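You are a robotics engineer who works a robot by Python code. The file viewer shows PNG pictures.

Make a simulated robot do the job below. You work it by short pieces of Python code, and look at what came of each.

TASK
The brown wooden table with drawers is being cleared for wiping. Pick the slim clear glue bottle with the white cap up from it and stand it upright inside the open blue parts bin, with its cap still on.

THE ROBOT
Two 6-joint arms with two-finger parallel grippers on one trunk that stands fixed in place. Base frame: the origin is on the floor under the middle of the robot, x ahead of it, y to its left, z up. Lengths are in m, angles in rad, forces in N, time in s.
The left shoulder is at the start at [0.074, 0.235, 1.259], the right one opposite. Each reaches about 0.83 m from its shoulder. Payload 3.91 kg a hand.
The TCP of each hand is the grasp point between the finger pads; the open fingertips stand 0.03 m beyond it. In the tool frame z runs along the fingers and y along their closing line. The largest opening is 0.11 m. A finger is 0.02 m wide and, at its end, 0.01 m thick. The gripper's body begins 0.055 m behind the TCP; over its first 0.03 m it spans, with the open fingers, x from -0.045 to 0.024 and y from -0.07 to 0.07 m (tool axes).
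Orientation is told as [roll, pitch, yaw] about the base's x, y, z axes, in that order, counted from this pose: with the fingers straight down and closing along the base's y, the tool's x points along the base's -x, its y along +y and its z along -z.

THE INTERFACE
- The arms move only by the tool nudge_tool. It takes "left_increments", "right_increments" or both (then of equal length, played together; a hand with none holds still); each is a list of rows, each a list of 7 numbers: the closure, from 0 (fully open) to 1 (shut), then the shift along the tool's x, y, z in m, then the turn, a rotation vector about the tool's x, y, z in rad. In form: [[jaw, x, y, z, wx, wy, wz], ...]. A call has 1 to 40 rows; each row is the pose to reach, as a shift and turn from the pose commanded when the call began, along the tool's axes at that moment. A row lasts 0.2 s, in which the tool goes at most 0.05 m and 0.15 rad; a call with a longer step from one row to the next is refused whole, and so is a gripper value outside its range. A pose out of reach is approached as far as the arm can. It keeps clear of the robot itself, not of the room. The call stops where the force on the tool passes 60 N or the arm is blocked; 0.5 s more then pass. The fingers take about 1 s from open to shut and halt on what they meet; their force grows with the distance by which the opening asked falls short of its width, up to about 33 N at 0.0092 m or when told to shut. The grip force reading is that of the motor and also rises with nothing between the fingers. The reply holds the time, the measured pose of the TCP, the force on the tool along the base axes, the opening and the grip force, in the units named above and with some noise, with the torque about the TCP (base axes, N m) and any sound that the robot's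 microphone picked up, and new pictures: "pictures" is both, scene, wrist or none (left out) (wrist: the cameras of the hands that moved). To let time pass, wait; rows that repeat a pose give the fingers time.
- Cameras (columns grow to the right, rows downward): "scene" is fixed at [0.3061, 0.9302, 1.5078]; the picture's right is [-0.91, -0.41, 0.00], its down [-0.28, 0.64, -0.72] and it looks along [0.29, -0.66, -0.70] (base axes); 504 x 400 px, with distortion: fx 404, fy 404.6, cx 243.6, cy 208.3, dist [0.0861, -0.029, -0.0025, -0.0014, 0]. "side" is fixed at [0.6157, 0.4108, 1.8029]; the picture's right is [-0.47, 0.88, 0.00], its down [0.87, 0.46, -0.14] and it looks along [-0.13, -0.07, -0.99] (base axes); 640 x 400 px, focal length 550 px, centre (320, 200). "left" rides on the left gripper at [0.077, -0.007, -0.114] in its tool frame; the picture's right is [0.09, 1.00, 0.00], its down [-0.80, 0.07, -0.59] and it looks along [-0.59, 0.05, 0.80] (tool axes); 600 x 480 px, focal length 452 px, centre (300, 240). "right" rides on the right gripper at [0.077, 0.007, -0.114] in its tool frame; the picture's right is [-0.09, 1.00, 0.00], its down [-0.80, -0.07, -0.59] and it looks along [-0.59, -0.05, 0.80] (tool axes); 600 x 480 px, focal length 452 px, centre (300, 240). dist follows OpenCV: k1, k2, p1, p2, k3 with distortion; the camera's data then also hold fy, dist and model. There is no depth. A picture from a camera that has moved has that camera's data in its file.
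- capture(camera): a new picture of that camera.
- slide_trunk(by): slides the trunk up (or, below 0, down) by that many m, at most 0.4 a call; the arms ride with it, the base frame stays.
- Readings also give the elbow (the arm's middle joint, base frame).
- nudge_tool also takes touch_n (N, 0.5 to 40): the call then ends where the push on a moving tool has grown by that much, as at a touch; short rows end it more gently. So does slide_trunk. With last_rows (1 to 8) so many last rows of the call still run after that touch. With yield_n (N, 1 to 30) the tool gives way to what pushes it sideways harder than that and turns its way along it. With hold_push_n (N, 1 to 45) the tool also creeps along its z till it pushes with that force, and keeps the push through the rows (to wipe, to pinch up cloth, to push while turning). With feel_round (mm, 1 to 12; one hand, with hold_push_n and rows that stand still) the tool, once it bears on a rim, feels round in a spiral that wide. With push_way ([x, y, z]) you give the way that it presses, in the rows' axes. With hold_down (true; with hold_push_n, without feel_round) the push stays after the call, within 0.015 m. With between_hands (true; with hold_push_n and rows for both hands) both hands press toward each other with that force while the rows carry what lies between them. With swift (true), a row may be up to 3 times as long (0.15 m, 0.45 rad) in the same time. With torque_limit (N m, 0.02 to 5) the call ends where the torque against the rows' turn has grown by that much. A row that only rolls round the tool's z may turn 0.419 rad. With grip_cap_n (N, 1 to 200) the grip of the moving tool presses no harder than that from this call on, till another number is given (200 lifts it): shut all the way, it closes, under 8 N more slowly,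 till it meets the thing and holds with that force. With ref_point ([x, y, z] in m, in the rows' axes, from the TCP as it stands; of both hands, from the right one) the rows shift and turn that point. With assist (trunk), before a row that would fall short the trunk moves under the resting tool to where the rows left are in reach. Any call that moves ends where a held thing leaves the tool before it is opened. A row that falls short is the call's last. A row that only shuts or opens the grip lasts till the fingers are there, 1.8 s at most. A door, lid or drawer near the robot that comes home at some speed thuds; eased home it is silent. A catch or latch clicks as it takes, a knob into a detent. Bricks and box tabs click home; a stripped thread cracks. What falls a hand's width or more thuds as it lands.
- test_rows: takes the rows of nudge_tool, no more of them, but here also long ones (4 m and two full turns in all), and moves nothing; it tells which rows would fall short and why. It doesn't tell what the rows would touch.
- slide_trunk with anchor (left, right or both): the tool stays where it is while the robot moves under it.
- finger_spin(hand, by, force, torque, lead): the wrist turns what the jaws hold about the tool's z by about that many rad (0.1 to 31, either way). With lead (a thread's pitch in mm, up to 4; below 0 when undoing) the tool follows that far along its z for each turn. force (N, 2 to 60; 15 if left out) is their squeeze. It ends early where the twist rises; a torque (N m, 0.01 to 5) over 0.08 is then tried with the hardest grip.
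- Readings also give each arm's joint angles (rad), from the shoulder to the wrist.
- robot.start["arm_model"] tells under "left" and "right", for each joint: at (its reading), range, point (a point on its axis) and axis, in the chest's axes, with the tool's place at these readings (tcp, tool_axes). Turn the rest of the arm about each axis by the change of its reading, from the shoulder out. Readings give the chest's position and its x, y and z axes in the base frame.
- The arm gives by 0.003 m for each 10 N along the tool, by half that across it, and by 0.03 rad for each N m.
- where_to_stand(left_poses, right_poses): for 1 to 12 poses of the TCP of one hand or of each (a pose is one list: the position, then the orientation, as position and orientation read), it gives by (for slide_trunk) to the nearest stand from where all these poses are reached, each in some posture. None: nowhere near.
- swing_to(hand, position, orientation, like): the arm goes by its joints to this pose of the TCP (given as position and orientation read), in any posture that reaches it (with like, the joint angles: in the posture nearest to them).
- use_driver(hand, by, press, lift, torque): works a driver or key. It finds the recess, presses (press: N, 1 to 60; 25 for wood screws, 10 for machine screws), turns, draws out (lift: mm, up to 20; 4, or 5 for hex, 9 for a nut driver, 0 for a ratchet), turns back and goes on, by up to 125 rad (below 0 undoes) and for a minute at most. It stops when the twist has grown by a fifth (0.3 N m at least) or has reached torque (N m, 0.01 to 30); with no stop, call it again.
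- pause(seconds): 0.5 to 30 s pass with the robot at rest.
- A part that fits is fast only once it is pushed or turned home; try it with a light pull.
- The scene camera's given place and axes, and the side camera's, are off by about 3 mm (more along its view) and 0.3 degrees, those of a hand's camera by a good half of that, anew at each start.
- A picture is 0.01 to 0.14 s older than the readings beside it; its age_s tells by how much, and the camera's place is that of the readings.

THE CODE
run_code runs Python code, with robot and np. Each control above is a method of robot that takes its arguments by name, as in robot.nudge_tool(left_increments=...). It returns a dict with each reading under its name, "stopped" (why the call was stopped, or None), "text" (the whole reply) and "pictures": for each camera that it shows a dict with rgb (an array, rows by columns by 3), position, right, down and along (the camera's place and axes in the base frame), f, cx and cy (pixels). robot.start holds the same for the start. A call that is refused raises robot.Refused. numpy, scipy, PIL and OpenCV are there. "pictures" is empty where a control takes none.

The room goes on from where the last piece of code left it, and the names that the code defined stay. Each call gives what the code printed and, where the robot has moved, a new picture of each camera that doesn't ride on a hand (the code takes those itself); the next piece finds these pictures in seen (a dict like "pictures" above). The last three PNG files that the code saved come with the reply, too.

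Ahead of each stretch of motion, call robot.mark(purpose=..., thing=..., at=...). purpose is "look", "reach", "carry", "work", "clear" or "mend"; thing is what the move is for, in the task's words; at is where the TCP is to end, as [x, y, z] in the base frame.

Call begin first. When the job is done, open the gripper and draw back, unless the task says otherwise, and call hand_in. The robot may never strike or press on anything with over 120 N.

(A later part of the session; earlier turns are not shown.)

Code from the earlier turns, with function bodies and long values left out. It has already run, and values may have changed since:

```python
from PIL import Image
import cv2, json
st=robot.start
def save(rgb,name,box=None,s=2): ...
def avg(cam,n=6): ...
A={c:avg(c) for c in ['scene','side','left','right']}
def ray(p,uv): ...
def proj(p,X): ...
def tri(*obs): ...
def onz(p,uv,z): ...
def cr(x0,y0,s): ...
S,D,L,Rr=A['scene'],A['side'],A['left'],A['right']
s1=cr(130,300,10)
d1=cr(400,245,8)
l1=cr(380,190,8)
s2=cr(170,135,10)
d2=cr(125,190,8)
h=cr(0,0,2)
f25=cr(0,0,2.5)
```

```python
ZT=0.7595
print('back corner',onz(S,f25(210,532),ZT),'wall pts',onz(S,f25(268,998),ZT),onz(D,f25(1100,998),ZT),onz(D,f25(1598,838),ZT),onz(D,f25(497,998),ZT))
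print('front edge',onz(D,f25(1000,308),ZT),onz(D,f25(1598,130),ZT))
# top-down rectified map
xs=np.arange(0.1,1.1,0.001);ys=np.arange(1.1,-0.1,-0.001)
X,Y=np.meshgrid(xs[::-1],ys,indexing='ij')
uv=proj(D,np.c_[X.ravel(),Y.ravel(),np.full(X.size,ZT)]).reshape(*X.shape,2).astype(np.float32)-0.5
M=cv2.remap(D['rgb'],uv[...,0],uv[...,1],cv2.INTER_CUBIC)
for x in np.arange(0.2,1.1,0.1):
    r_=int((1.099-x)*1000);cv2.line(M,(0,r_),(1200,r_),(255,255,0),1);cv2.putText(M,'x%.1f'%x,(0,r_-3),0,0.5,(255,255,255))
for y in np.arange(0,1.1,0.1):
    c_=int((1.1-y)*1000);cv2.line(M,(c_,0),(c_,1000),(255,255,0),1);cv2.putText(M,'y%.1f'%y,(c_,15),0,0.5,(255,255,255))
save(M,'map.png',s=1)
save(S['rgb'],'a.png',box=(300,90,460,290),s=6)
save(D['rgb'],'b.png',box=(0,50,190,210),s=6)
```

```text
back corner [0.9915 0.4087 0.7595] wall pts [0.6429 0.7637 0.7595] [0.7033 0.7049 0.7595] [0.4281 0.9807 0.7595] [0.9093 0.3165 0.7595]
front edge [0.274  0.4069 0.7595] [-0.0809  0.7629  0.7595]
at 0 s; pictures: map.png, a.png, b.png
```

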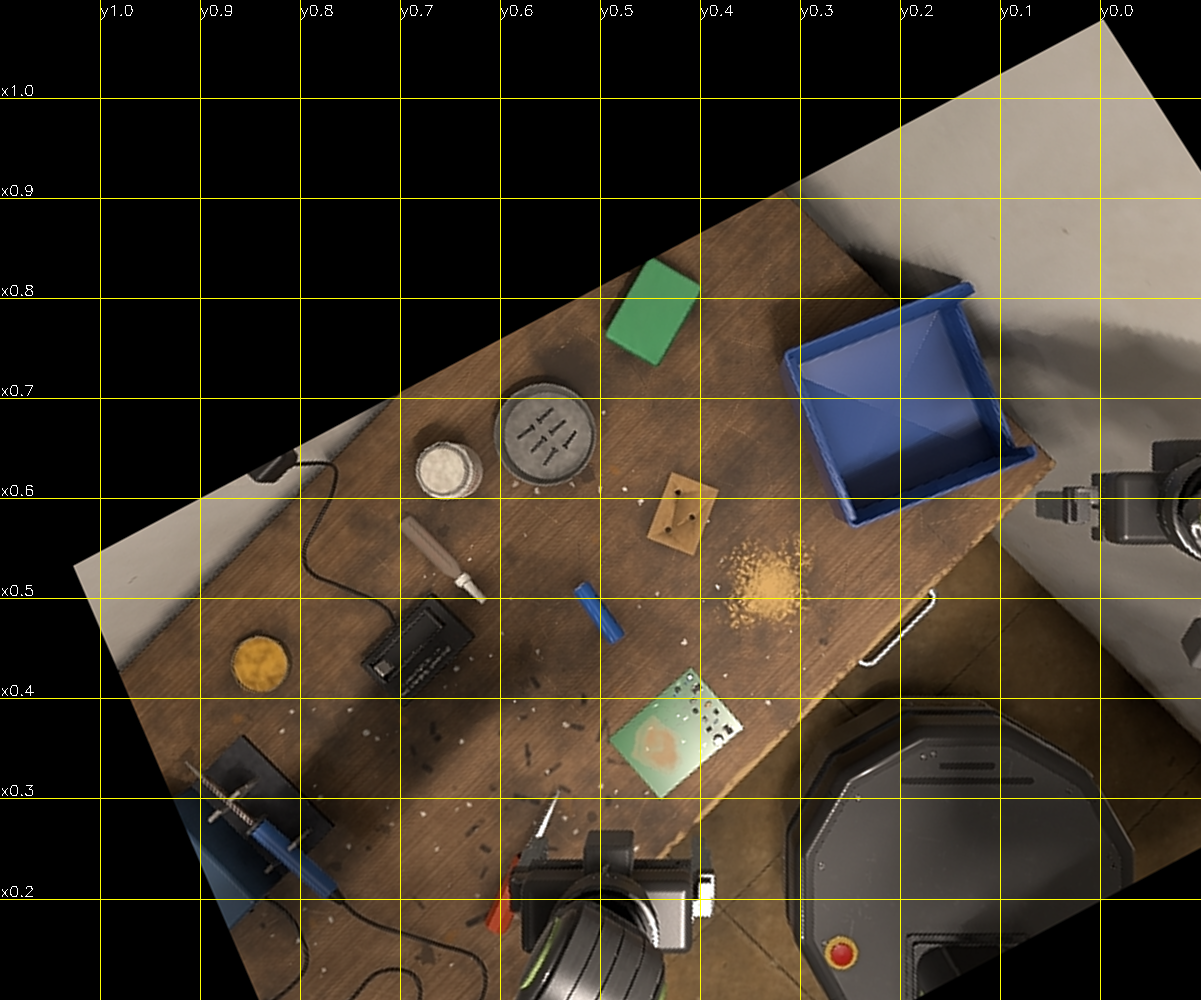

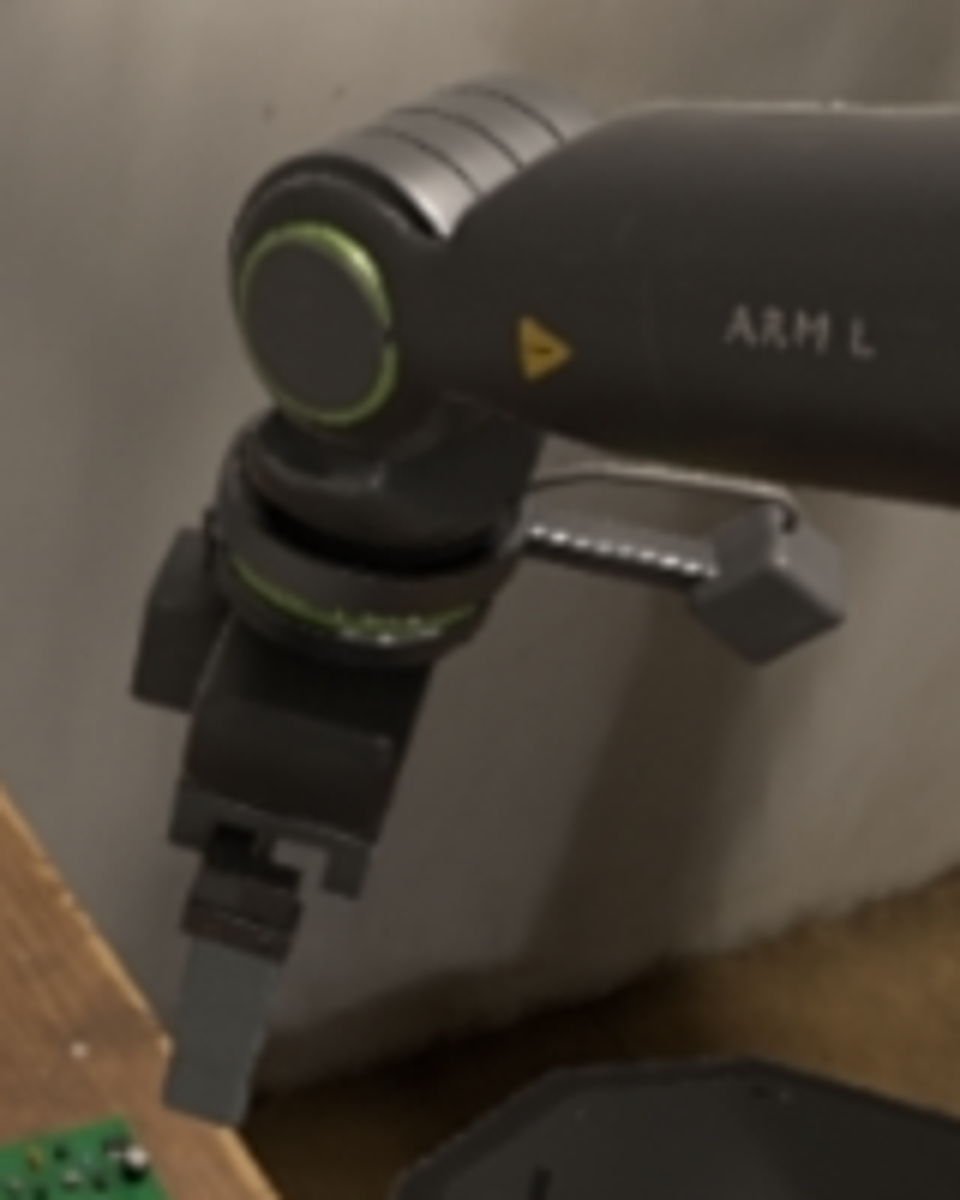

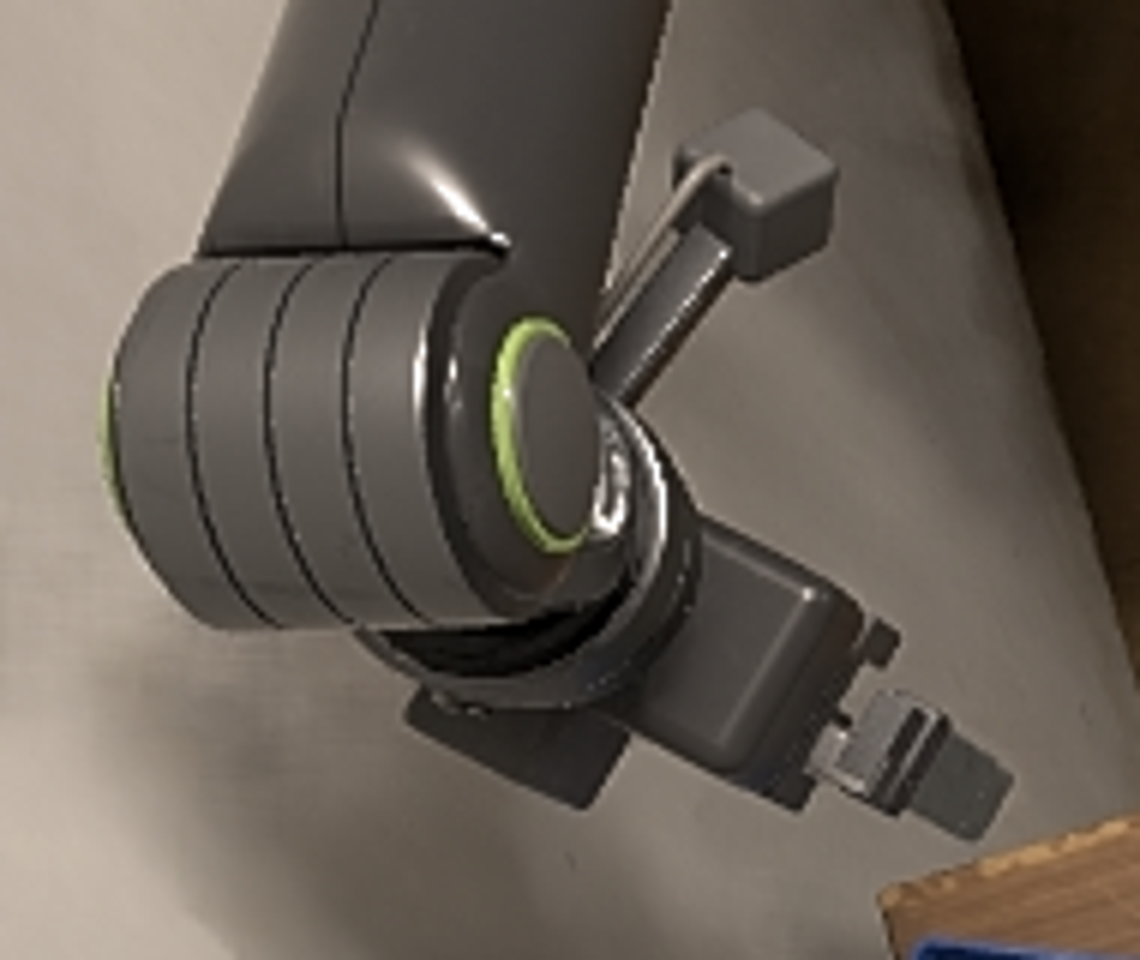

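```python
from scipy.spatial.transform import Rotation as Ro, Slerp
from scipy.optimize import least_squares
R0=np.diag([-1.,1,-1])
def Rof(rpy): return Ro.from_euler('xyz',rpy).as_matrix()@R0
def rpyof(R): return Ro.from_matrix(R@R0).as_euler('xyz')
AM=st['arm_model']['left']; CP=np.array(st['chest position']); CA=np.array(st['chest axes']).T
def fk(q,am=AM,dz=0,pts=False):
    R=np.eye(3);t=np.zeros(3);P=[]
    for i in range(7):
        p=np.array(am['point'][i]);a=np.array(am['axis'][i]);P.append(R@p+t)
        if np.linalg.norm(a)<.1: continue
        Ri=Ro.from_rotvec(a/np.linalg.norm(a)*(q[i]-am['at'][i])).as_matrix()
        t=t+R@(p-Ri@p);R=R@Ri
    c=CP+[0,0,dz]
    pos=c+CA@(R@np.array(am['tcp'])+t);Rt=CA@R@np.array(am['tool_axes']).T
    return (pos,Rt,[c+CA@x for x in P]) if pts else (pos,Rt)
q0=np.array(st['left_joint angles']); print(fk(q0))
idx=[0,1,3,4,5,6];rg=np.array(AM['range'])[idx]
def ik(p,R,qi,dz=0):
    def f(x):
        q=np.zeros(7);q[idx]=x;a,b=fk(q,dz=dz)
        return np.r_[a-p,0.2*Ro.from_matrix(b@R.T).as_rotvec()]
    s=least_squares(f,np.clip(np.array(qi)[idx],rg[:,0]+1e-3,rg[:,1]-1e-3),bounds=(rg[:,0],rg[:,1]))
    q=np.zeros(7);q[idx]=s.x;return q,np.linalg.norm(s.fun)
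# finger tip shape from the hand camera
pL=np.array(st['left_position']);RL=Rof(st['left_orientation'])
def ontool(p,uv,ax,val,pT=pL,RT=RL):
    o,d=ray(p,uv);o=RT.T@(o-pT);d=RT.T@d;return o+d*(val-o[ax])/d[ax]
for uv,y in [((908,325),.055),((882,415),.055),((962,590),.055),((1075,598),.055),((272,277),-.055),((285,370),-.055),((197,540),-.055),((90,537),-.055)]:
    print(uv,ontool(L,h(*uv),1,y))
base=np.array([0.5777,0.6926,0.769]);tip=np.array([0.499,0.6125,0.769]);u=(tip-base)/np.linalg.norm(tip-base);up=np.array([0,0,1.])
def pickR(th,flip):
    z=-up*np.cos(th)-u*np.sin(th);x=u*np.cos(th)-up*np.sin(th)
    if flip:x=-x
    return np.c_[x,np.cross(z,x),z]
def placeR(th,flip,az):
    w=np.array([np.cos(az),np.sin(az),0]) # from bottle toward wrist
    Q=np.c_[up,w,np.cross(up,w)]@np.c_[u,up,np.cross(u,up)].T
    return Q@pickR(th,flip),Q
for th,flip in [(45,0),(50,0),(55,1),(60,1)]:
    t=np.radians(th);R=pickR(t,flip)
    p=base+u*(0.055+0.03*np.sin(t)-0.01*np.cos(t));p[2]=ZT+0.002+0.03*np.cos(t)+0.01*np.sin(t)
    for q7 in ([0.5] if not flip else [-2.5,2.5]):
        qi=q0.copy();qi[6]=q7;q,e=ik(p,R,qi);print('pick',th,flip,q,round(e,4))
    for az in [111,135,156,180,201]:
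        Rp,Q=placeR(t,flip,np.radians(az));w=Q@up
        pp=np.array([0.685,0.213,0.763])-0.025*w+Q@(p-base)
        for q7 in ([0.5] if flip else [-2.5,2.5]):
            qi=q.copy();qi[6]=q7;q2,e=ik(pp,Rp,qi);print('   place',az,q2,round(e,4))
```

```text
(array([0.3306, 0.461 , 1.0258]), array([[-1.    ,  0.0007,  0.0009],
       [ 0.0007,  1.    ,  0.0004],
       [-0.0009,  0.0004, -1.    ]]))
(908, 325) [0.0087 0.055  0.0361]
(882, 415) [-0.01    0.055   0.0347]
(962, 590) [-0.0105  0.055  -0.0141]
(1075, 598) [ 0.009   0.055  -0.0361]
(272, 277) [ 0.0148 -0.055   0.0211]
(285, 370) [-0.0024 -0.055   0.0214]
(197, 540) [-0.0043 -0.055  -0.0214]
(90, 537) [ 0.0144 -0.055  -0.0431]
pick 45 0 [ 0.2098  0.6915  0.      1.0381  0.1507 -0.7203  0.8033] 0.0
   place 111 [ 1.0303  0.2919  0.      0.0349 -1.9497  1.1469 -1.8058] 0.0096
   place 111 [ 0.8119  0.2891  0.      0.527   1.0922 -1.2254  1.6087] 0.0
   place 135 [ 0.5286 -0.026   0.      0.9156 -0.3384 -0.4739 -3.002 ] 0.1533
   place 135 [ 0.5951  0.2412  0.      0.9624  0.8624 -1.0349  2.1778] 0.0
   place 156 [ 0.5017  0.0184  0.      1.1493 -0.0763 -0.8306 -3.002 ] 0.0838
   place 156 [ 0.5059  0.1627  0.      1.1435  0.4977 -0.9137  2.6758] 0.0
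   place 180 [ 0.4828  0.0471  0.      1.2038 -0.0294 -0.8909 -3.002 ] 0.0017
   place 180 [ 0.4733  0.1112  0.      1.1798  0.236  -0.8317  3.002 ] 0.0364
   place 201 [ 0.5276 -0.0378  0.      1.1374 -0.4305 -0.9742 -2.5133] 0.0
   place 201 [ 0.4652  0.1395  0.      1.0915  0.3525 -0.6584  3.002 ] 0.1059
pick 50 0 [ 0.1798  0.6681  0.      1.057   0.0057 -0.6532  0.9185] 0.0
   place 111 [ 1.0572  0.279   0.      0.0349 -2.0615  1.1397 -1.7297] 0.0127
   place 111 [ 0.8122  0.2748  0.      0.5854  0.9731 -1.2524  1.6987] 0.0
   place 135 [ 0.5806 -0.0286  0.      0.9475 -0.2631 -0.7166 -3.002 ] 0.155
   place 135 [ 0.6264  0.2301  0.      0.9601  0.7597 -1.1022  2.2455] 0.0
   place 156 [ 0.5468  0.0269  0.      1.1329 -0.0478 -0.9549 -3.002 ] 0.0844
   place 156 [ 0.5471  0.1596  0.      1.1235  0.4411 -1.0092  2.7187] 0.0
   place 180 [ 0.5273  0.0565  0.      1.1781 -0.0079 -0.9956 -3.002 ] 0.0023
   place 180 [ 0.5194  0.1215  0.      1.1515  0.2401 -0.9388  3.002 ] 0.0391
   place 201 [ 0.568  -0.018   0.      1.1181 -0.3455 -1.0644 -2.5511] 0.0
   place 201 [ 0.5195  0.1569  0.      1.0561  0.3627 -0.7833  3.002 ] 0.1088
pick 55 1 [ 0.157   0.6424  0.      1.0599 -0.1683 -0.5887 -2.0834] 0.0
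pick 55 1 [ 0.2426  0.6767  0.      0.6752  1.032  -0.0773  3.002 ] 0.0654
   place 111 [ 0.8224  0.2578  0.      0.62    0.8593 -1.283  -1.3698] 0.0
   place 135 [ 0.6633  0.2171  0.      0.943   0.6672 -1.1681 -0.8438] 0.0
   place 156 [ 0.5937  0.1558  0.      1.0887  0.3944 -1.0976 -0.392 ] 0.0
   place 180 [ 0.5759  0.0706  0.      1.1388  0.0283 -1.09    0.123 ] 0.0
   place 201 [ 0.6129  0.0037  0.      1.0844 -0.2664 -1.1471  0.5637] 0.0
pick 60 1 [ 0.1417  0.6156  0.      1.0469 -0.3782 -0.5311 -1.9095] 0.0
pick 60 1 [0.1416 0.6158 0.     1.0471 2.7633 0.5312 1.2322] 0.0
   place 111 [ 0.6332 -0.0756  0.      1.0887  2.8623  1.3078  2.2719] 0.1464
   place 135 [ 0.6001 -0.0607  0.      1.1097  2.8623  1.1803  2.7008] 0.1142
   place 156 [ 0.5874 -0.0434  0.      1.1223  2.8623  1.1385  3.002 ] 0.0813
   place 180 [ 0.6295  0.0811  0.      1.0833  0.0519 -1.1737  0.1219] 0.0
   place 201 [ 0.6619  0.0258  0.      1.0357 -0.1918 -1.2201  0.5443] 0.0
at 0 s; pictures: none, as the robot has not moved
```

```python
import itertools
def handboxes(w):
    return {'body':((-.021,.024),(-.062,.062),(-.115,-.055)),
     'motor':((-.048,-.02),(-.02,.02),(-.12,-.075)),
     'cam':((.068,.107),(-.022,.008),(-.145,-.105)),
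     'f1':((-.01,.01),(w/2,w/2+.01),(0.0,.03)),'f2':((-.01,.01),(-w/2-.01,-w/2),(0.0,.03)),
     'g1':((-.012,.012),(w/2,w/2+.016),(-.055,0.0)),'g2':((-.012,.012),(-w/2-.016,-w/2),(-.055,0.0))}
def overlay(p,box,s,poses,name,w=.11,extra=[]):
    im=np.array(Image.fromarray(p['rgb']).crop(box).resize((int((box[2]-box[0])*s),int((box[3]-box[1])*s)),Image.BICUBIC))
    im=(255*(im/255.)**0.7).astype(np.uint8)
    def ln(a,b,c):
        q=(proj(p,np.array([a,b]))-box[:2])*s;cv2.line(im,tuple(int(v) for v in q[0]),tuple(int(v) for v in q[1]),c,1)
    for pT,RT in poses:
        for k,b in handboxes(w).items():
            cs=list(itertools.product([0,1],repeat=3))
            for i in cs:
                for j in cs:
                    if i<j and sum(abs(np.array(i)-j))==1:
                        ln(pT+RT@[b[n][i[n]] for n in range(3)],pT+RT@[b[n][j[n]] for n in range(3)],(0,255,255))
    for a,b in extra: ln(a,b,(255,0,0))
    Image.fromarray(im).save(name)
pR=np.array(st['right_position']);RR=Rof(st['right_orientation'])
overlay(S,(300,130,460,290),6,[(pL,RL)],'a.png')
overlay(D,(385,10,545,160),6,[(pL,RL)],'b.png')
overlay(D,(10,55,180,205),6,[(pR,RR)],'c.png')
```

```text
at 0 s; pictures: a.png, b.png, c.png
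```

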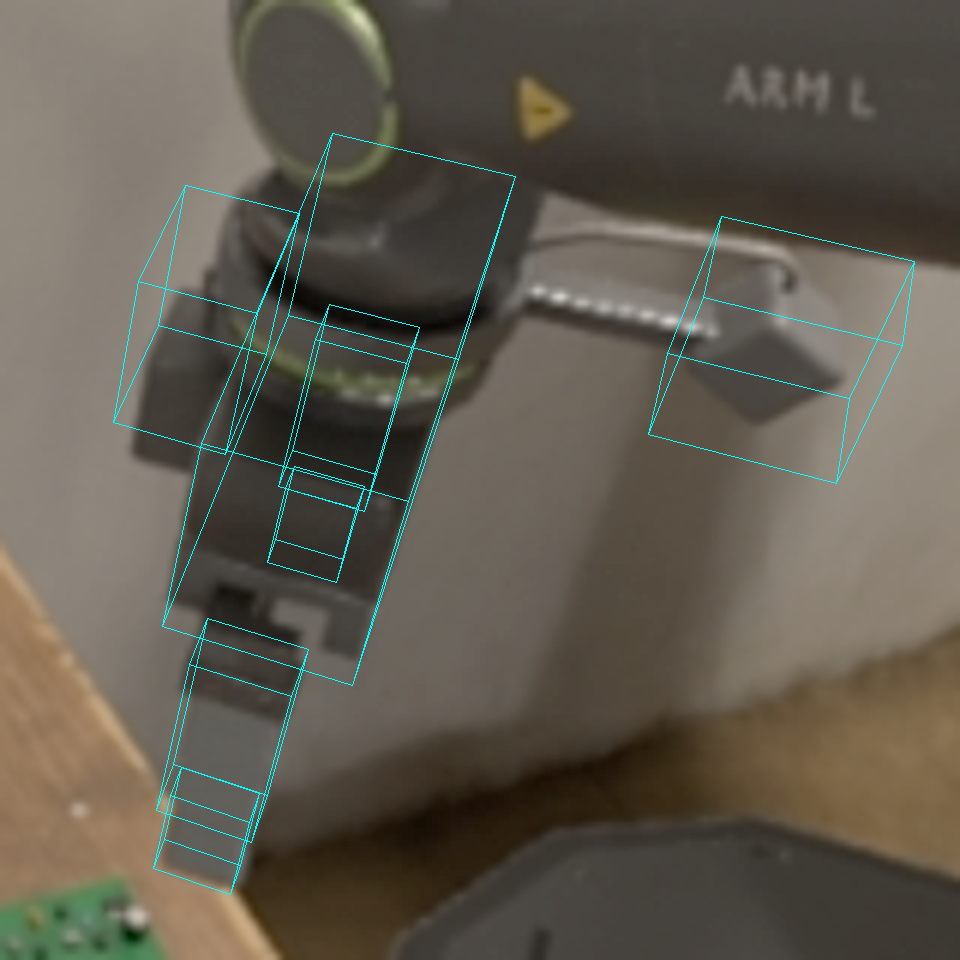

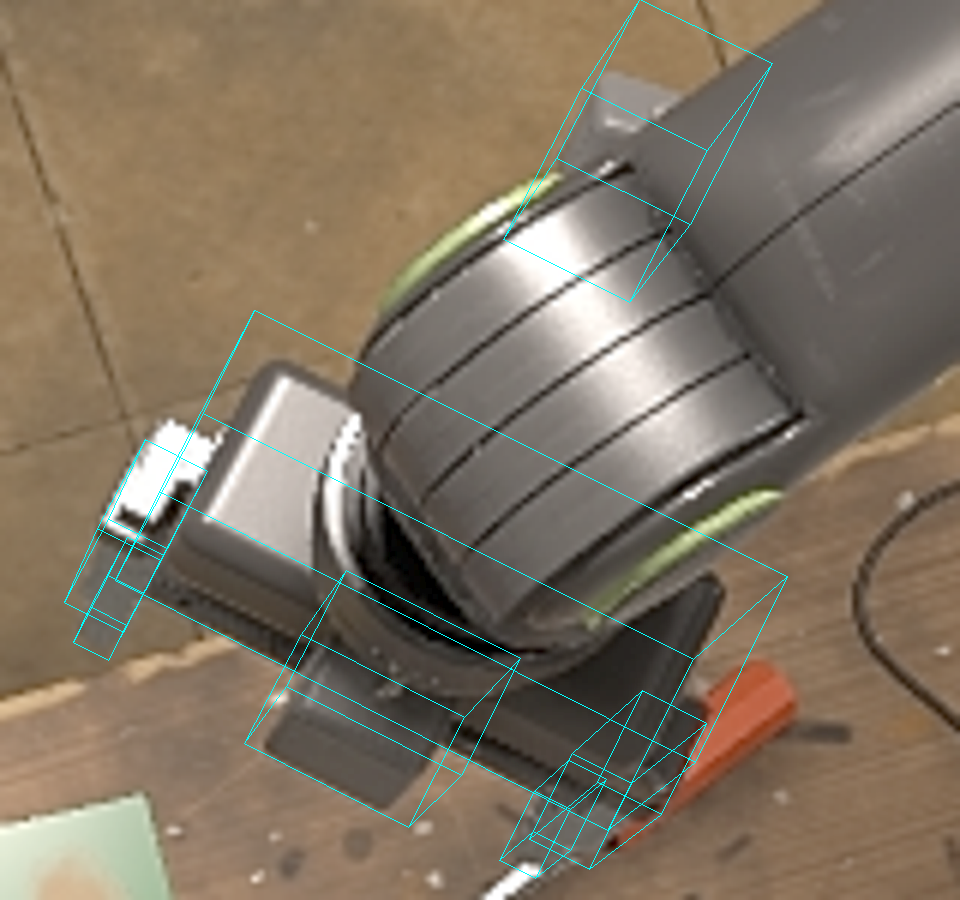

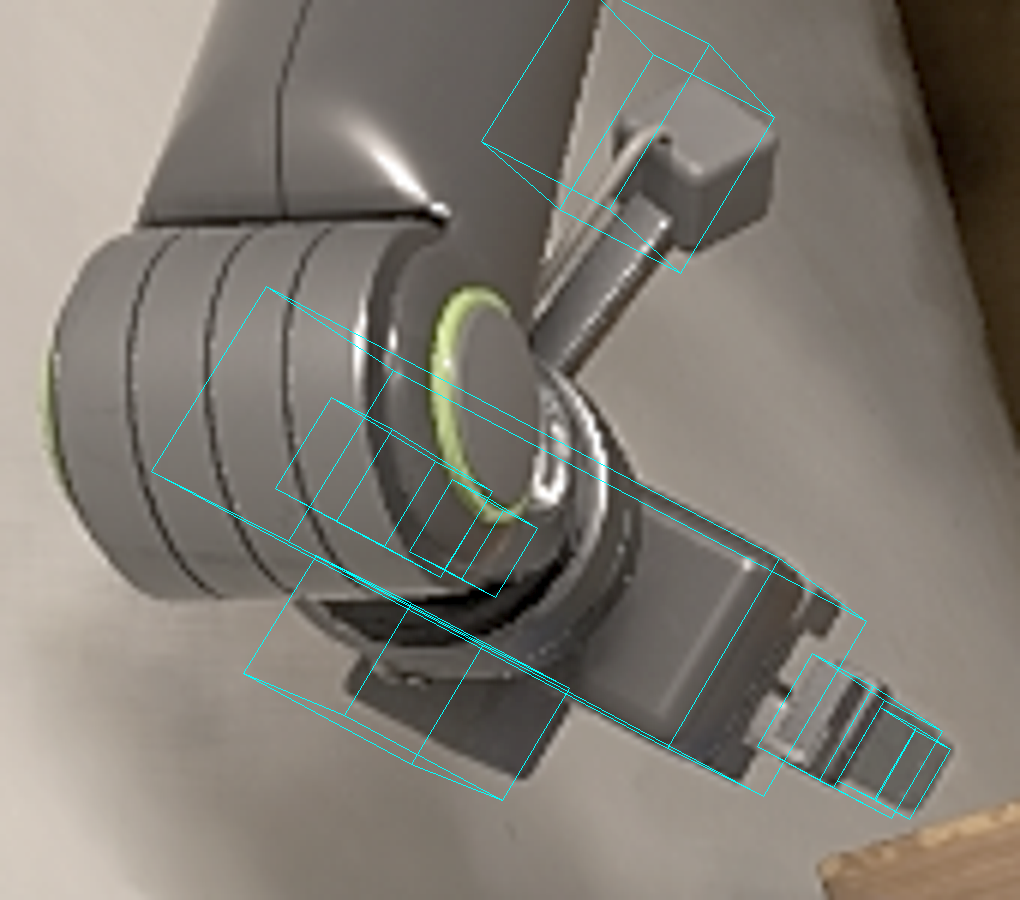

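```python
def handboxes(w):
    return {'body':((-.021,.024),(-.056,.056),(-.11,-.055)),
     'motor':((-.046,-.02),(-.018,.018),(-.095,-.057)),
     'flange':((-.04,.04),(-.04,.04),(-.14,-.11)),
     'f1':((-.01,.01),(w/2,w/2+.011),(0.005,.03)),'f2':((-.01,.01),(-w/2-.011,-w/2),(0.005,.03)),
     'g1':((-.012,.012),(w/2,w/2+.016),(-.055,0.005)),'g2':((-.012,.012),(-w/2-.016,-w/2),(-.055,0.005))}
def cloud(w):
    P=[]
    for b in handboxes(w).values():
        g=[np.linspace(a,c,max(2,int((c-a)/0.004)+1)) for a,c in b]
        G=np.stack(np.meshgrid(*g,indexing='ij'),-1);m=np.ones(G.shape[:3],bool);m[1:-1,1:-1,1:-1]=0;P.append(G[m])
    al=np.array([-.59,.05,.8]);dn=np.array([-.8,.07,-.59]);rt=np.array([.09,1,0])
    P.append(np.array([[.077,-.007,-.114]+a*al+b*dn+c*rt for a in(0,-.022) for b in(-.012,.012) for c in(-.012,.012)]))
    return np.vstack(P)
from scipy.spatial import cKDTree
BC=np.array([[0.5753,0.2639],[0.7311,0.3253],[0.7948,0.1605],[0.639,0.1018]]);bc=BC.mean(0)
bp=[]
for i in range(4):
    for sc in (1,0.96,0.91) if i==0 else (1,0.96):
        a,b=bc+(BC[i]-bc)*sc,bc+(BC[(i+1)%4]-bc)*sc
        for t in np.linspace(0,1,60):
            for z in np.linspace(0.765,0.87,36): bp.append([*(a+(b-a)*t),z])
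BT=cKDTree(bp)
TH=np.radians(53);SC=0.050
Rg=pickR(TH,0);pg=base+u*(SC+0.03*np.sin(TH)-0.01*np.cos(TH));pg[2]=ZT+0.002+0.03*np.cos(TH)+0.01*np.sin(TH)
print(pg,rpyof(Rg),'cam low',(pg+cloud(.03)[-8:]@Rg.T)[:,2].min()-ZT)
qg,e=ik(pg,Rg,q0);print(qg,e)
for az in [111,125,140,156]:
    Rp,Q=placeR(TH,0,np.radians(az));w=Q@up;wl=np.cross(up,w)
    for off,lat in [(0.02,0),(0.03,0),(0.04,0),(0.03,-0.01),(0.03,0.01)]:
        b_=np.r_[bc,0.763]-off*w+lat*wl;pp=b_+Q@(pg-base)
        qi=qg.copy();qi[6]=2.3;q2,e=ik(pp,Rp,qi)
        print(az,off,lat,b_,round(BT.query(pp+cloud(.05)@Rp.T)[0].min(),4),q2,round(e,4),proj(Rr,np.array([b_,b_+.112*up])).round().ravel()*2)
def rows_from(p0,Rc,wps):
    return [[float(j),*(Rc.T@(p-p0)).tolist(),*Ro.from_matrix(Rc.T@R).as_rotvec().tolist()] for j,p,R in wps]
def ss(t): t=np.clip(t,0,1);return t*t*(3-2*t)
def slerp(Ra,Rb,t): return Ra@Ro.from_rotvec(Ro.from_matrix(Ra.T@Rb).as_rotvec()*t).as_matrix()
def jaw(w): return 1-w/0.11
def bez(P,t):
    P=[np.array(x,float) for x in P]
    while len(P)>1:P=[a+(b-a)*t for a,b in zip(P,P[1:])]
    return P[0]
ppre=pg+0.03*u+0.04*up
N=15
wps=[(jaw(0.11+(0.032-0.11)*ss(i/(N-2))),bez([pL,ppre+0.06*u+0.08*up,ppre],ss(i/N)),slerp(RL,Rg,ss(i/N))) for i in range(1,N+1)]
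rows1=rows_from(pL,RL,wps)
print(robot.test_rows(left_increments=rows1)['text'])
q=q0
for j,p,R in wps: q,e=ik(p,R,q);print(q,round(e,4),fk(q,pts=True)[2][3])
```

```text
[0.5301 0.6441 0.7875] [ 0.     -0.925   0.7942] cam low 0.02236250654950478
[ 0.181   0.655   0.      1.0339 -0.0885 -0.601   0.9896] 4.7848200487878405e-11
111 0.02 0 [0.6922 0.1942 0.763 ] 0.0012 [ 0.8151  0.2702  0.      0.5917  0.9128 -1.2621  1.7257] 0.0 [882. 262. 964. 394.]
111 0.03 0 [0.6958 0.1849 0.763 ] 0.0034 [ 0.8326  0.2551  0.      0.5651  0.9042 -1.2467  1.7262] 0.0 [860. 272. 934. 406.]
111 0.04 0 [0.6994 0.1755 0.763 ] 0.0114 [ 0.8518  0.2403  0.      0.5345  0.8968 -1.2296  1.7251] 0.0 [838. 280. 904. 416.]
111 0.03 -0.01 [0.7051 0.1885 0.763 ] 0.0034 [ 0.9023  0.2606  0.      0.4191  0.9292 -1.2042  1.6586] 0.0 [866. 290. 940. 428.]
111 0.03 0.01 [0.6865 0.1813 0.763 ] 0.0033 [ 0.7794  0.2494  0.      0.6736  0.8862 -1.2776  1.7747] 0.0 [852. 252. 926. 382.]
125 0.02 0 [0.6965 0.1965 0.763 ] 0.0011 [ 0.6948  0.2493  0.      0.8351  0.8139 -1.1899  2.0488] 0.0 [886. 272. 968. 404.]
125 0.03 0 [0.7023 0.1883 0.763 ] 0.0025 [ 0.7182  0.2353  0.      0.798   0.8051 -1.1734  2.0454] 0.0 [866. 284. 942. 420.]
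125 0.04 0 [0.708  0.1801 0.763 ] 0.0096 [ 0.743   0.2217  0.      0.7575  0.7978 -1.1553  2.0407] 0.0 [846. 298. 916. 436.]
125 0.03 -0.01 [0.7104 0.194  0.763 ] 0.0012 [ 0.7561  0.2453  0.      0.721   0.8266 -1.1517  2.0091] 0.0 [876. 300. 954. 440.]
125 0.03 0.01 [0.6941 0.1826 0.763 ] 0.0038 [ 0.6839  0.2249  0.      0.8669  0.785  -1.193   2.0769] 0.0 [854. 268. 928. 402.]
140 0.02 0 [0.7004 0.2    0.763 ] 0.0011 [ 0.6119  0.2124  0.      1.0024  0.648  -1.1126  2.3797] 0.0 [892. 278. 976. 414.]
140 0.03 0 [0.708  0.1936 0.763 ] 0.0041 [ 0.6398  0.2014  0.      0.957   0.642  -1.0943  2.3743] 0.0 [876. 296. 954. 434.]
140 0.04 0 [0.7157 0.1872 0.763 ] 0.0114 [ 0.669   0.1909  0.      0.9083  0.6374 -1.0742  2.3679] 0.0 [860. 312. 932. 452.]
140 0.03 -0.01 [0.7145 0.2013 0.763 ] 0.0012 [ 0.6636  0.216   0.      0.908   0.6657 -1.0791  2.3498] 0.0 [892. 308. 974. 448.]
140 0.03 0.01 [0.7016 0.1859 0.763 ] 0.002 [ 0.6174  0.1862  0.      1.0026  0.6187 -1.1087  2.3963] 0.0 [860. 284. 934. 420.]
156 0.02 0 [0.7033 0.2047 0.763 ] 0.0026 [ 0.5586  0.1581  0.      1.1134  0.4145 -1.0577  2.7336] 0.0 [902. 284. 990. 420.]
156 0.03 0 [0.7125 0.2007 0.763 ] 0.0081 [ 0.5897  0.1527  0.      1.062   0.4131 -1.0369  2.7295] 0.0 [892. 304. 974. 442.]
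156 0.04 0 [0.7216 0.1966 0.763 ] 0.0143 [ 0.6219  0.1475  0.      1.0074  0.4128 -1.0141  2.7248] 0.0 [880. 322. 958. 464.]
156 0.03 -0.01 [0.7165 0.2098 0.763 ] 0.0025 [ 0.602   0.1711  0.      1.0348  0.4378 -1.0267  2.7136] 0.0 [910. 310. 998. 450.]
156 0.03 0.01 [0.7084 0.1915 0.763 ] 0.0028 [ 0.5779  0.1337  0.      1.0876  0.3884 -1.0465  2.7442] 0.0 [872. 296. 948. 434.]
every row is in reach
[-0.2655  1.6755  0.      2.1218  1.5202 -1.2853  0.5147] 0.0 [0.0821 0.584  1.2918]
[-0.2271  1.5918  0.      2.0959  1.4465 -1.338   0.5221] 0.0 [0.0783 0.5856 1.2634]
[-0.1899  1.495   0.      2.0553  1.3455 -1.378   0.5276] 0.0 [0.0758 0.5845 1.2301]
[-0.1573  1.3952  0.      2.0032  1.2251 -1.3945  0.5307] 0.0 [0.075  0.5801 1.1957]
[-0.1289  1.2961  0.      1.9425  1.0914 -1.3846  0.5344] 0.0 [0.0756 0.5723 1.1621]
[-0.1035  1.1999  0.      1.8754  0.9502 -1.3491  0.5432] 0.0 [0.0777 0.5616 1.1303]
[-0.0798  1.1081  0.      1.8036  0.8066 -1.2911  0.5615] 0.0 [0.0809 0.5486 1.101 ]
[-0.057   1.0223  0.      1.7285  0.6641 -1.216   0.5932] 0.0 [0.0853 0.5341 1.0748]
[-0.0345  0.9439  0.      1.6516  0.5248 -1.1306  0.6402] 0.0 [0.0907 0.5188 1.0522]
[-0.0122  0.8746  0.      1.5747  0.3905 -1.0425  0.7027] 0.0 [0.0969 0.5038 1.0333]
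[ 0.0096  0.8156  0.      1.5009  0.263  -0.9596  0.7779] 0.0 [0.1036 0.49   1.0183]
[ 0.0299  0.7681  0.      1.4339  0.1467 -0.8887  0.8591] 0.0 [0.1102 0.4782 1.0069]
[ 0.0469  0.733   0.      1.379   0.0493 -0.8348  0.9351] 0.0 [0.1159 0.4691 0.9991]
[ 0.0587  0.7111  0.      1.3419 -0.0178 -0.8012  0.9912] 0.0 [0.12   0.4632 0.9945]
[ 0.063   0.7034  0.      1.3284 -0.0426 -0.7895  1.0126] 0.0 [0.1215 0.4612 0.9929]
at 0 s; pictures: scene, side
```

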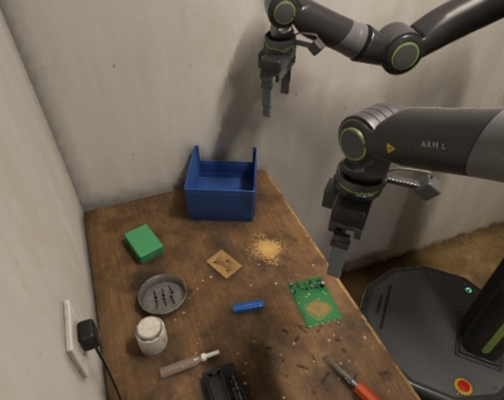

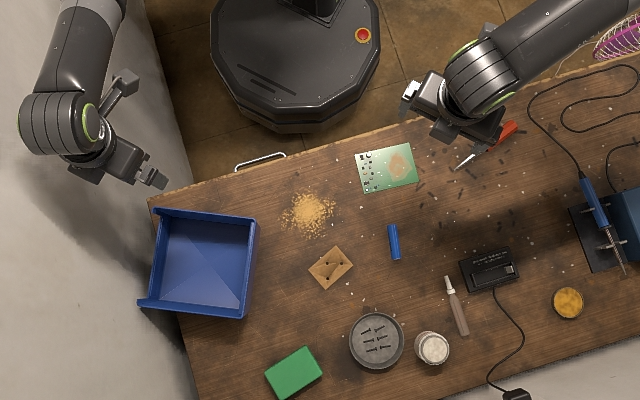

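```python
SC=0.054
pg=base+u*(SC+0.03*np.sin(TH)-0.01*np.cos(TH));pg[2]=ZT+0.002+0.03*np.cos(TH)+0.01*np.sin(TH)
ppre=pg+0.025*u+0.04*up
N=16
wps=[(jaw(0.11+(0.030-0.11)*ss(i/(N-2))),bez([pL,ppre+0.05*u+0.08*up,ppre],ss(i/N)),slerp(RL,Rg,ss(i/N))) for i in range(1,N+1)]
robot.mark(purpose='reach',thing='slim clear glue bottle with the white cap',at=pg.tolist())
r=robot.nudge_tool(left_increments=rows_from(pL,RL,wps))
print(r['text']);print(ppre,rpyof(Rg))
B={c:avg(c,4) for c in ['scene','side','left']}
save(B['left']['rgb'],'a.png')
save(B['scene']['rgb'],'b.png',box=(130,280,290,400),s=7)
save(B['side']['rgb'],'c.png',box=(380,215,520,375),s=6)
```

```text
time_s: 3.8
left_position: [0.5075, 0.6235, 0.8287]
left_orientation: [-0.005, -0.92, 0.8]
left_force: [0.3, 0.4, 0.7]
left_torque: [0.03, 0.01, -0.04]
left_grip_width: 0.0309
left_grip_force: 0.0
left_joint angles: [0.045, 0.712, 0.0, 1.36, -0.037, -0.805, 1.025]
left_elbow: [0.113, 0.4647, 0.9953]
right_position: [0.6014, 0.0763, 1.0254]
right_orientation: [-0.001, 0.003, 0.0]
right_force: [1.2, -0.7, 0.6]
right_torque: [0.02, 0.02, 0.03]
right_grip_width: 0.11
right_grip_force: 0.1
right_joint angles: [1.122, -0.365, 0.0, 0.939, -0.044, -1.998, 0.527]
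right_elbow: [0.3626, -0.0642, 1.1169]
left joints allow a turn about the tool's z of: [4.014, -1.92]
trunk travel left (down, up): [-0.753, 0.187]
chest position: [0.0058, 0.0036, 1.2578]
chest axes: [[1.0, 0.0, -0.0039], [0.0, 1.0, -0.0027], [0.0039, 0.0027, 1.0]]
[0.5098 0.6235 0.8275] [ 0.     -0.925   0.7942]
at 4 s; pictures: scene, side, a.png, b.png, c.png
```

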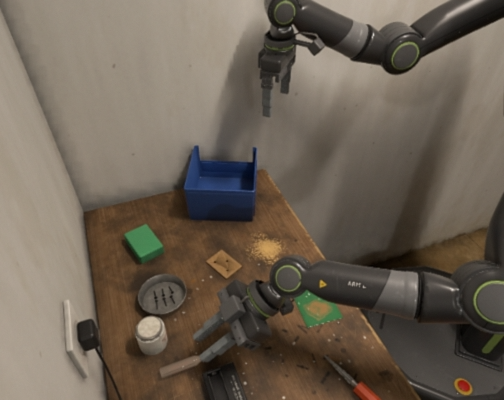

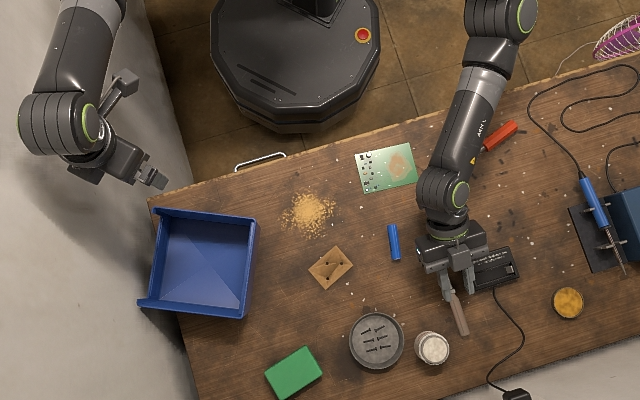

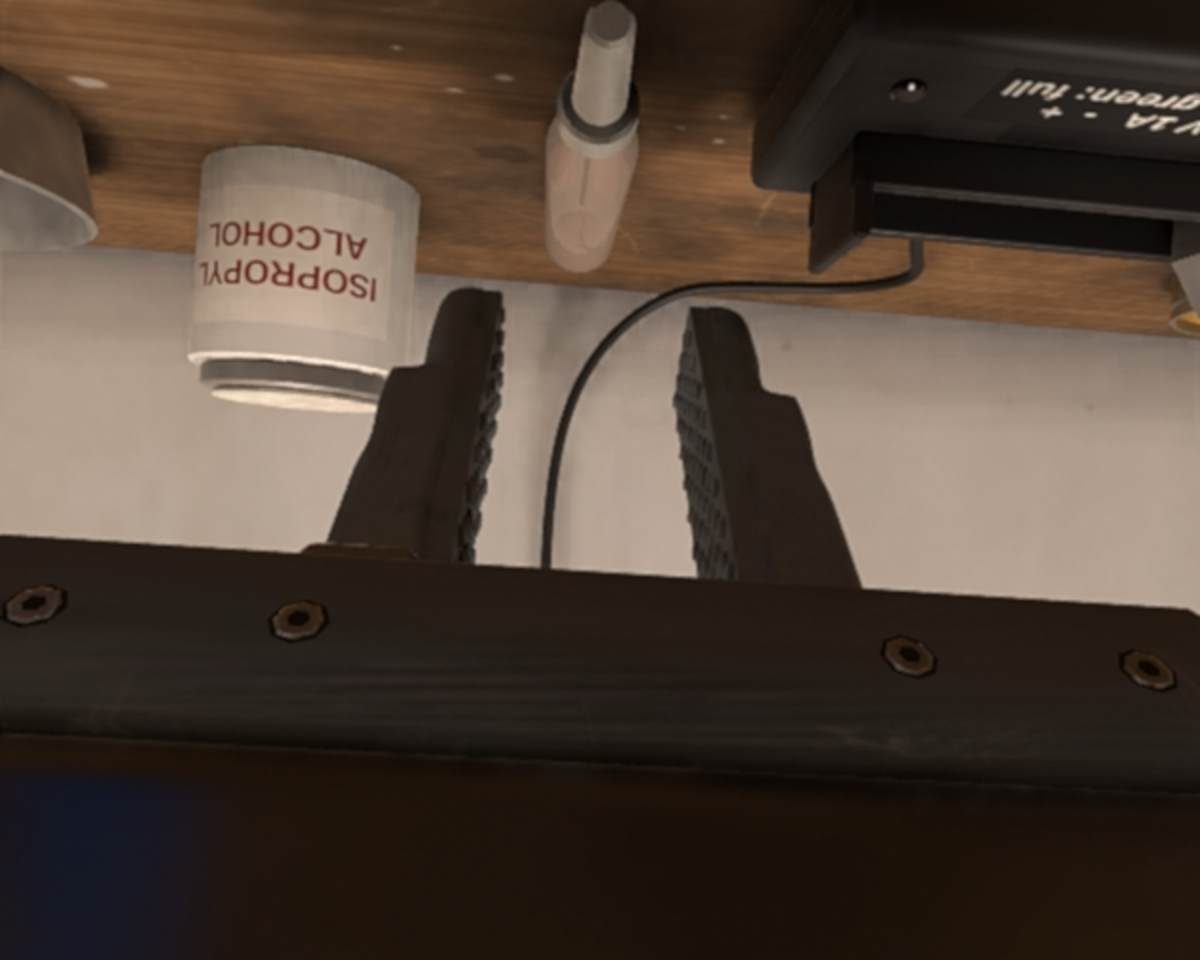

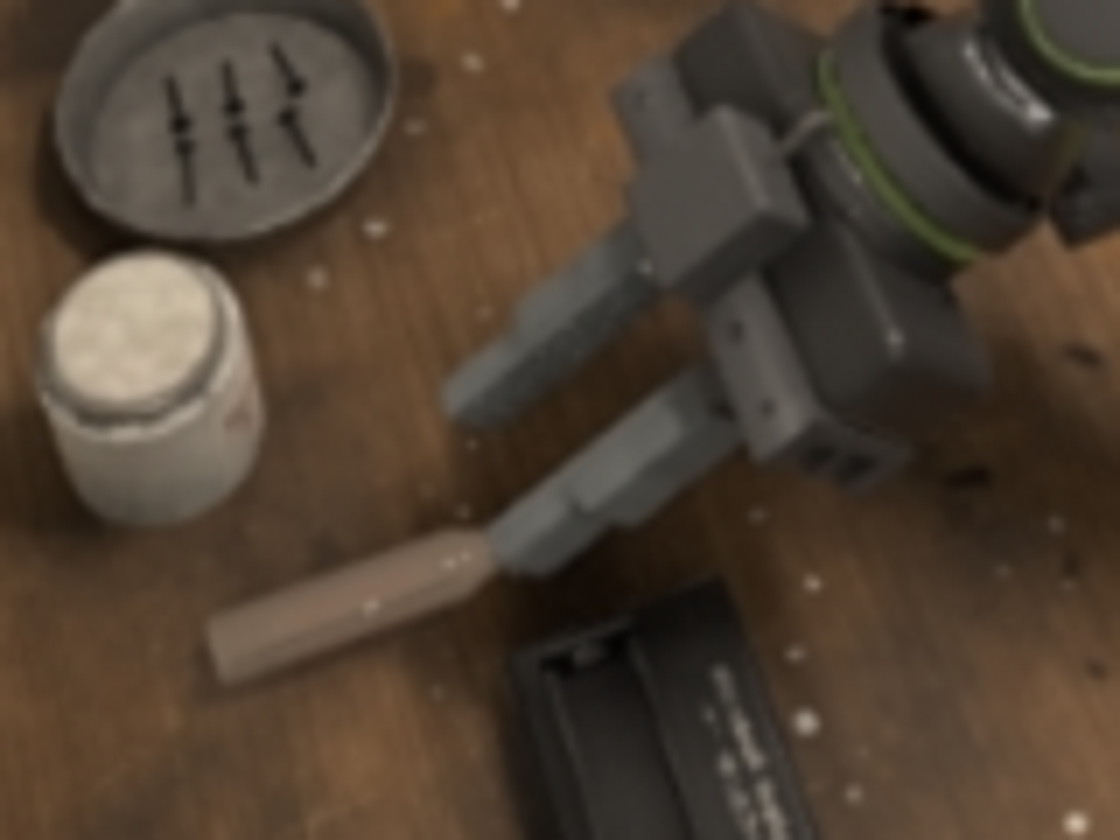

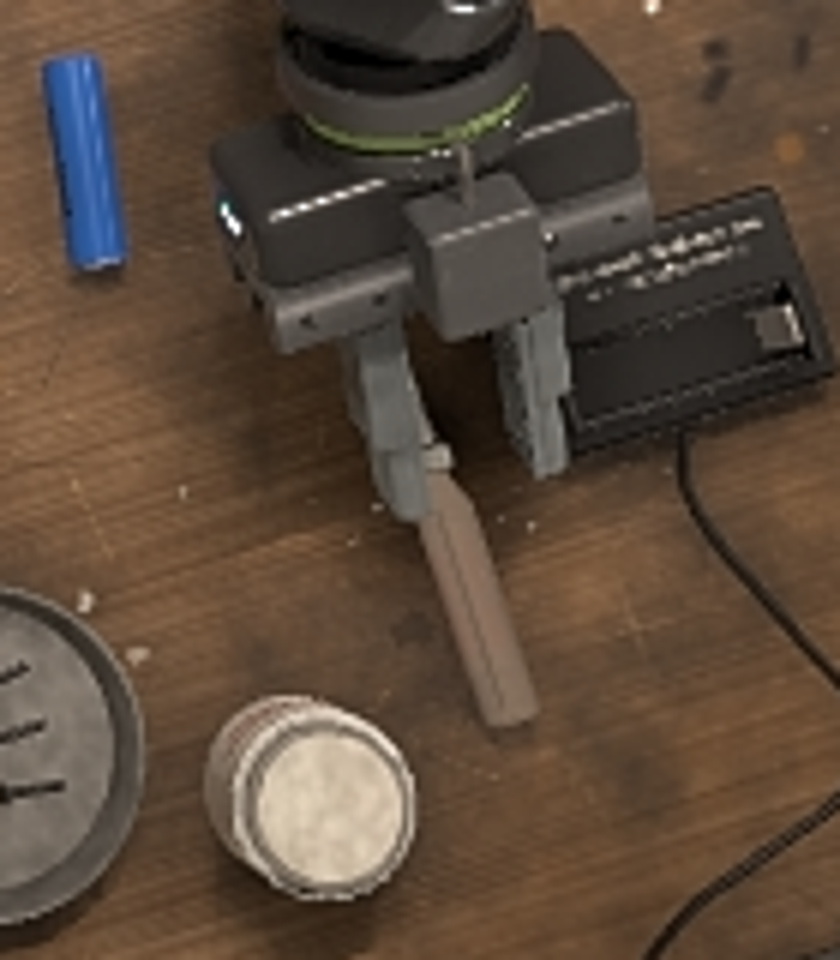

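```python
p1=np.array(r['left_position']);R1=Rof(r['left_orientation']);L1=B['left']
print({k:v for k,v in L1.items() if k!='rgb'})
print('cam in tool',R1.T@(L1['position']-p1),RL.T@(L['position']-pL))
print(proj(L1,np.array([p1+R1@[.01,y,.03] for y in(-.0155,0,.0155)]))*2)
print(proj(L,np.array([pL+RL@[.01,y,.03] for y in(-.055,.055)]))*2)
save((255*(L1['rgb']/255.)**0.6),'a.png',box=(210,0,450,210),s=5)
overlay(B['scene'],(170,280,290,390),9,[(p1,R1)],'b.png',w=.031,extra=[(base,tip)])
overlay(B['side'],(405,225,505,345),9,[(p1,R1)],'c.png',w=.031,extra=[(base,tip)])
```

```text
{'position': array([0.4151, 0.518 , 0.8363]), 'right': array([-0.7496,  0.6578, -0.0733]), 'down': array([-0.0449,  0.0601,  0.9972]), 'along': array([ 0.6604,  0.7507, -0.0156]), 'f': 451.8, 'cx': 300.0, 'cy': 240.0, 'age_s': 0.096}
cam in tool [ 0.0788 -0.0078 -0.116 ] [ 0.0787 -0.0081 -0.1145]
[[520.481  294.6548]
 [608.8964 301.903 ]
 [696.3951 309.0761]]
[[290.7308 281.8331]
 [919.5932 334.0146]]
at 4 s; pictures: a.png, b.png, c.png
```

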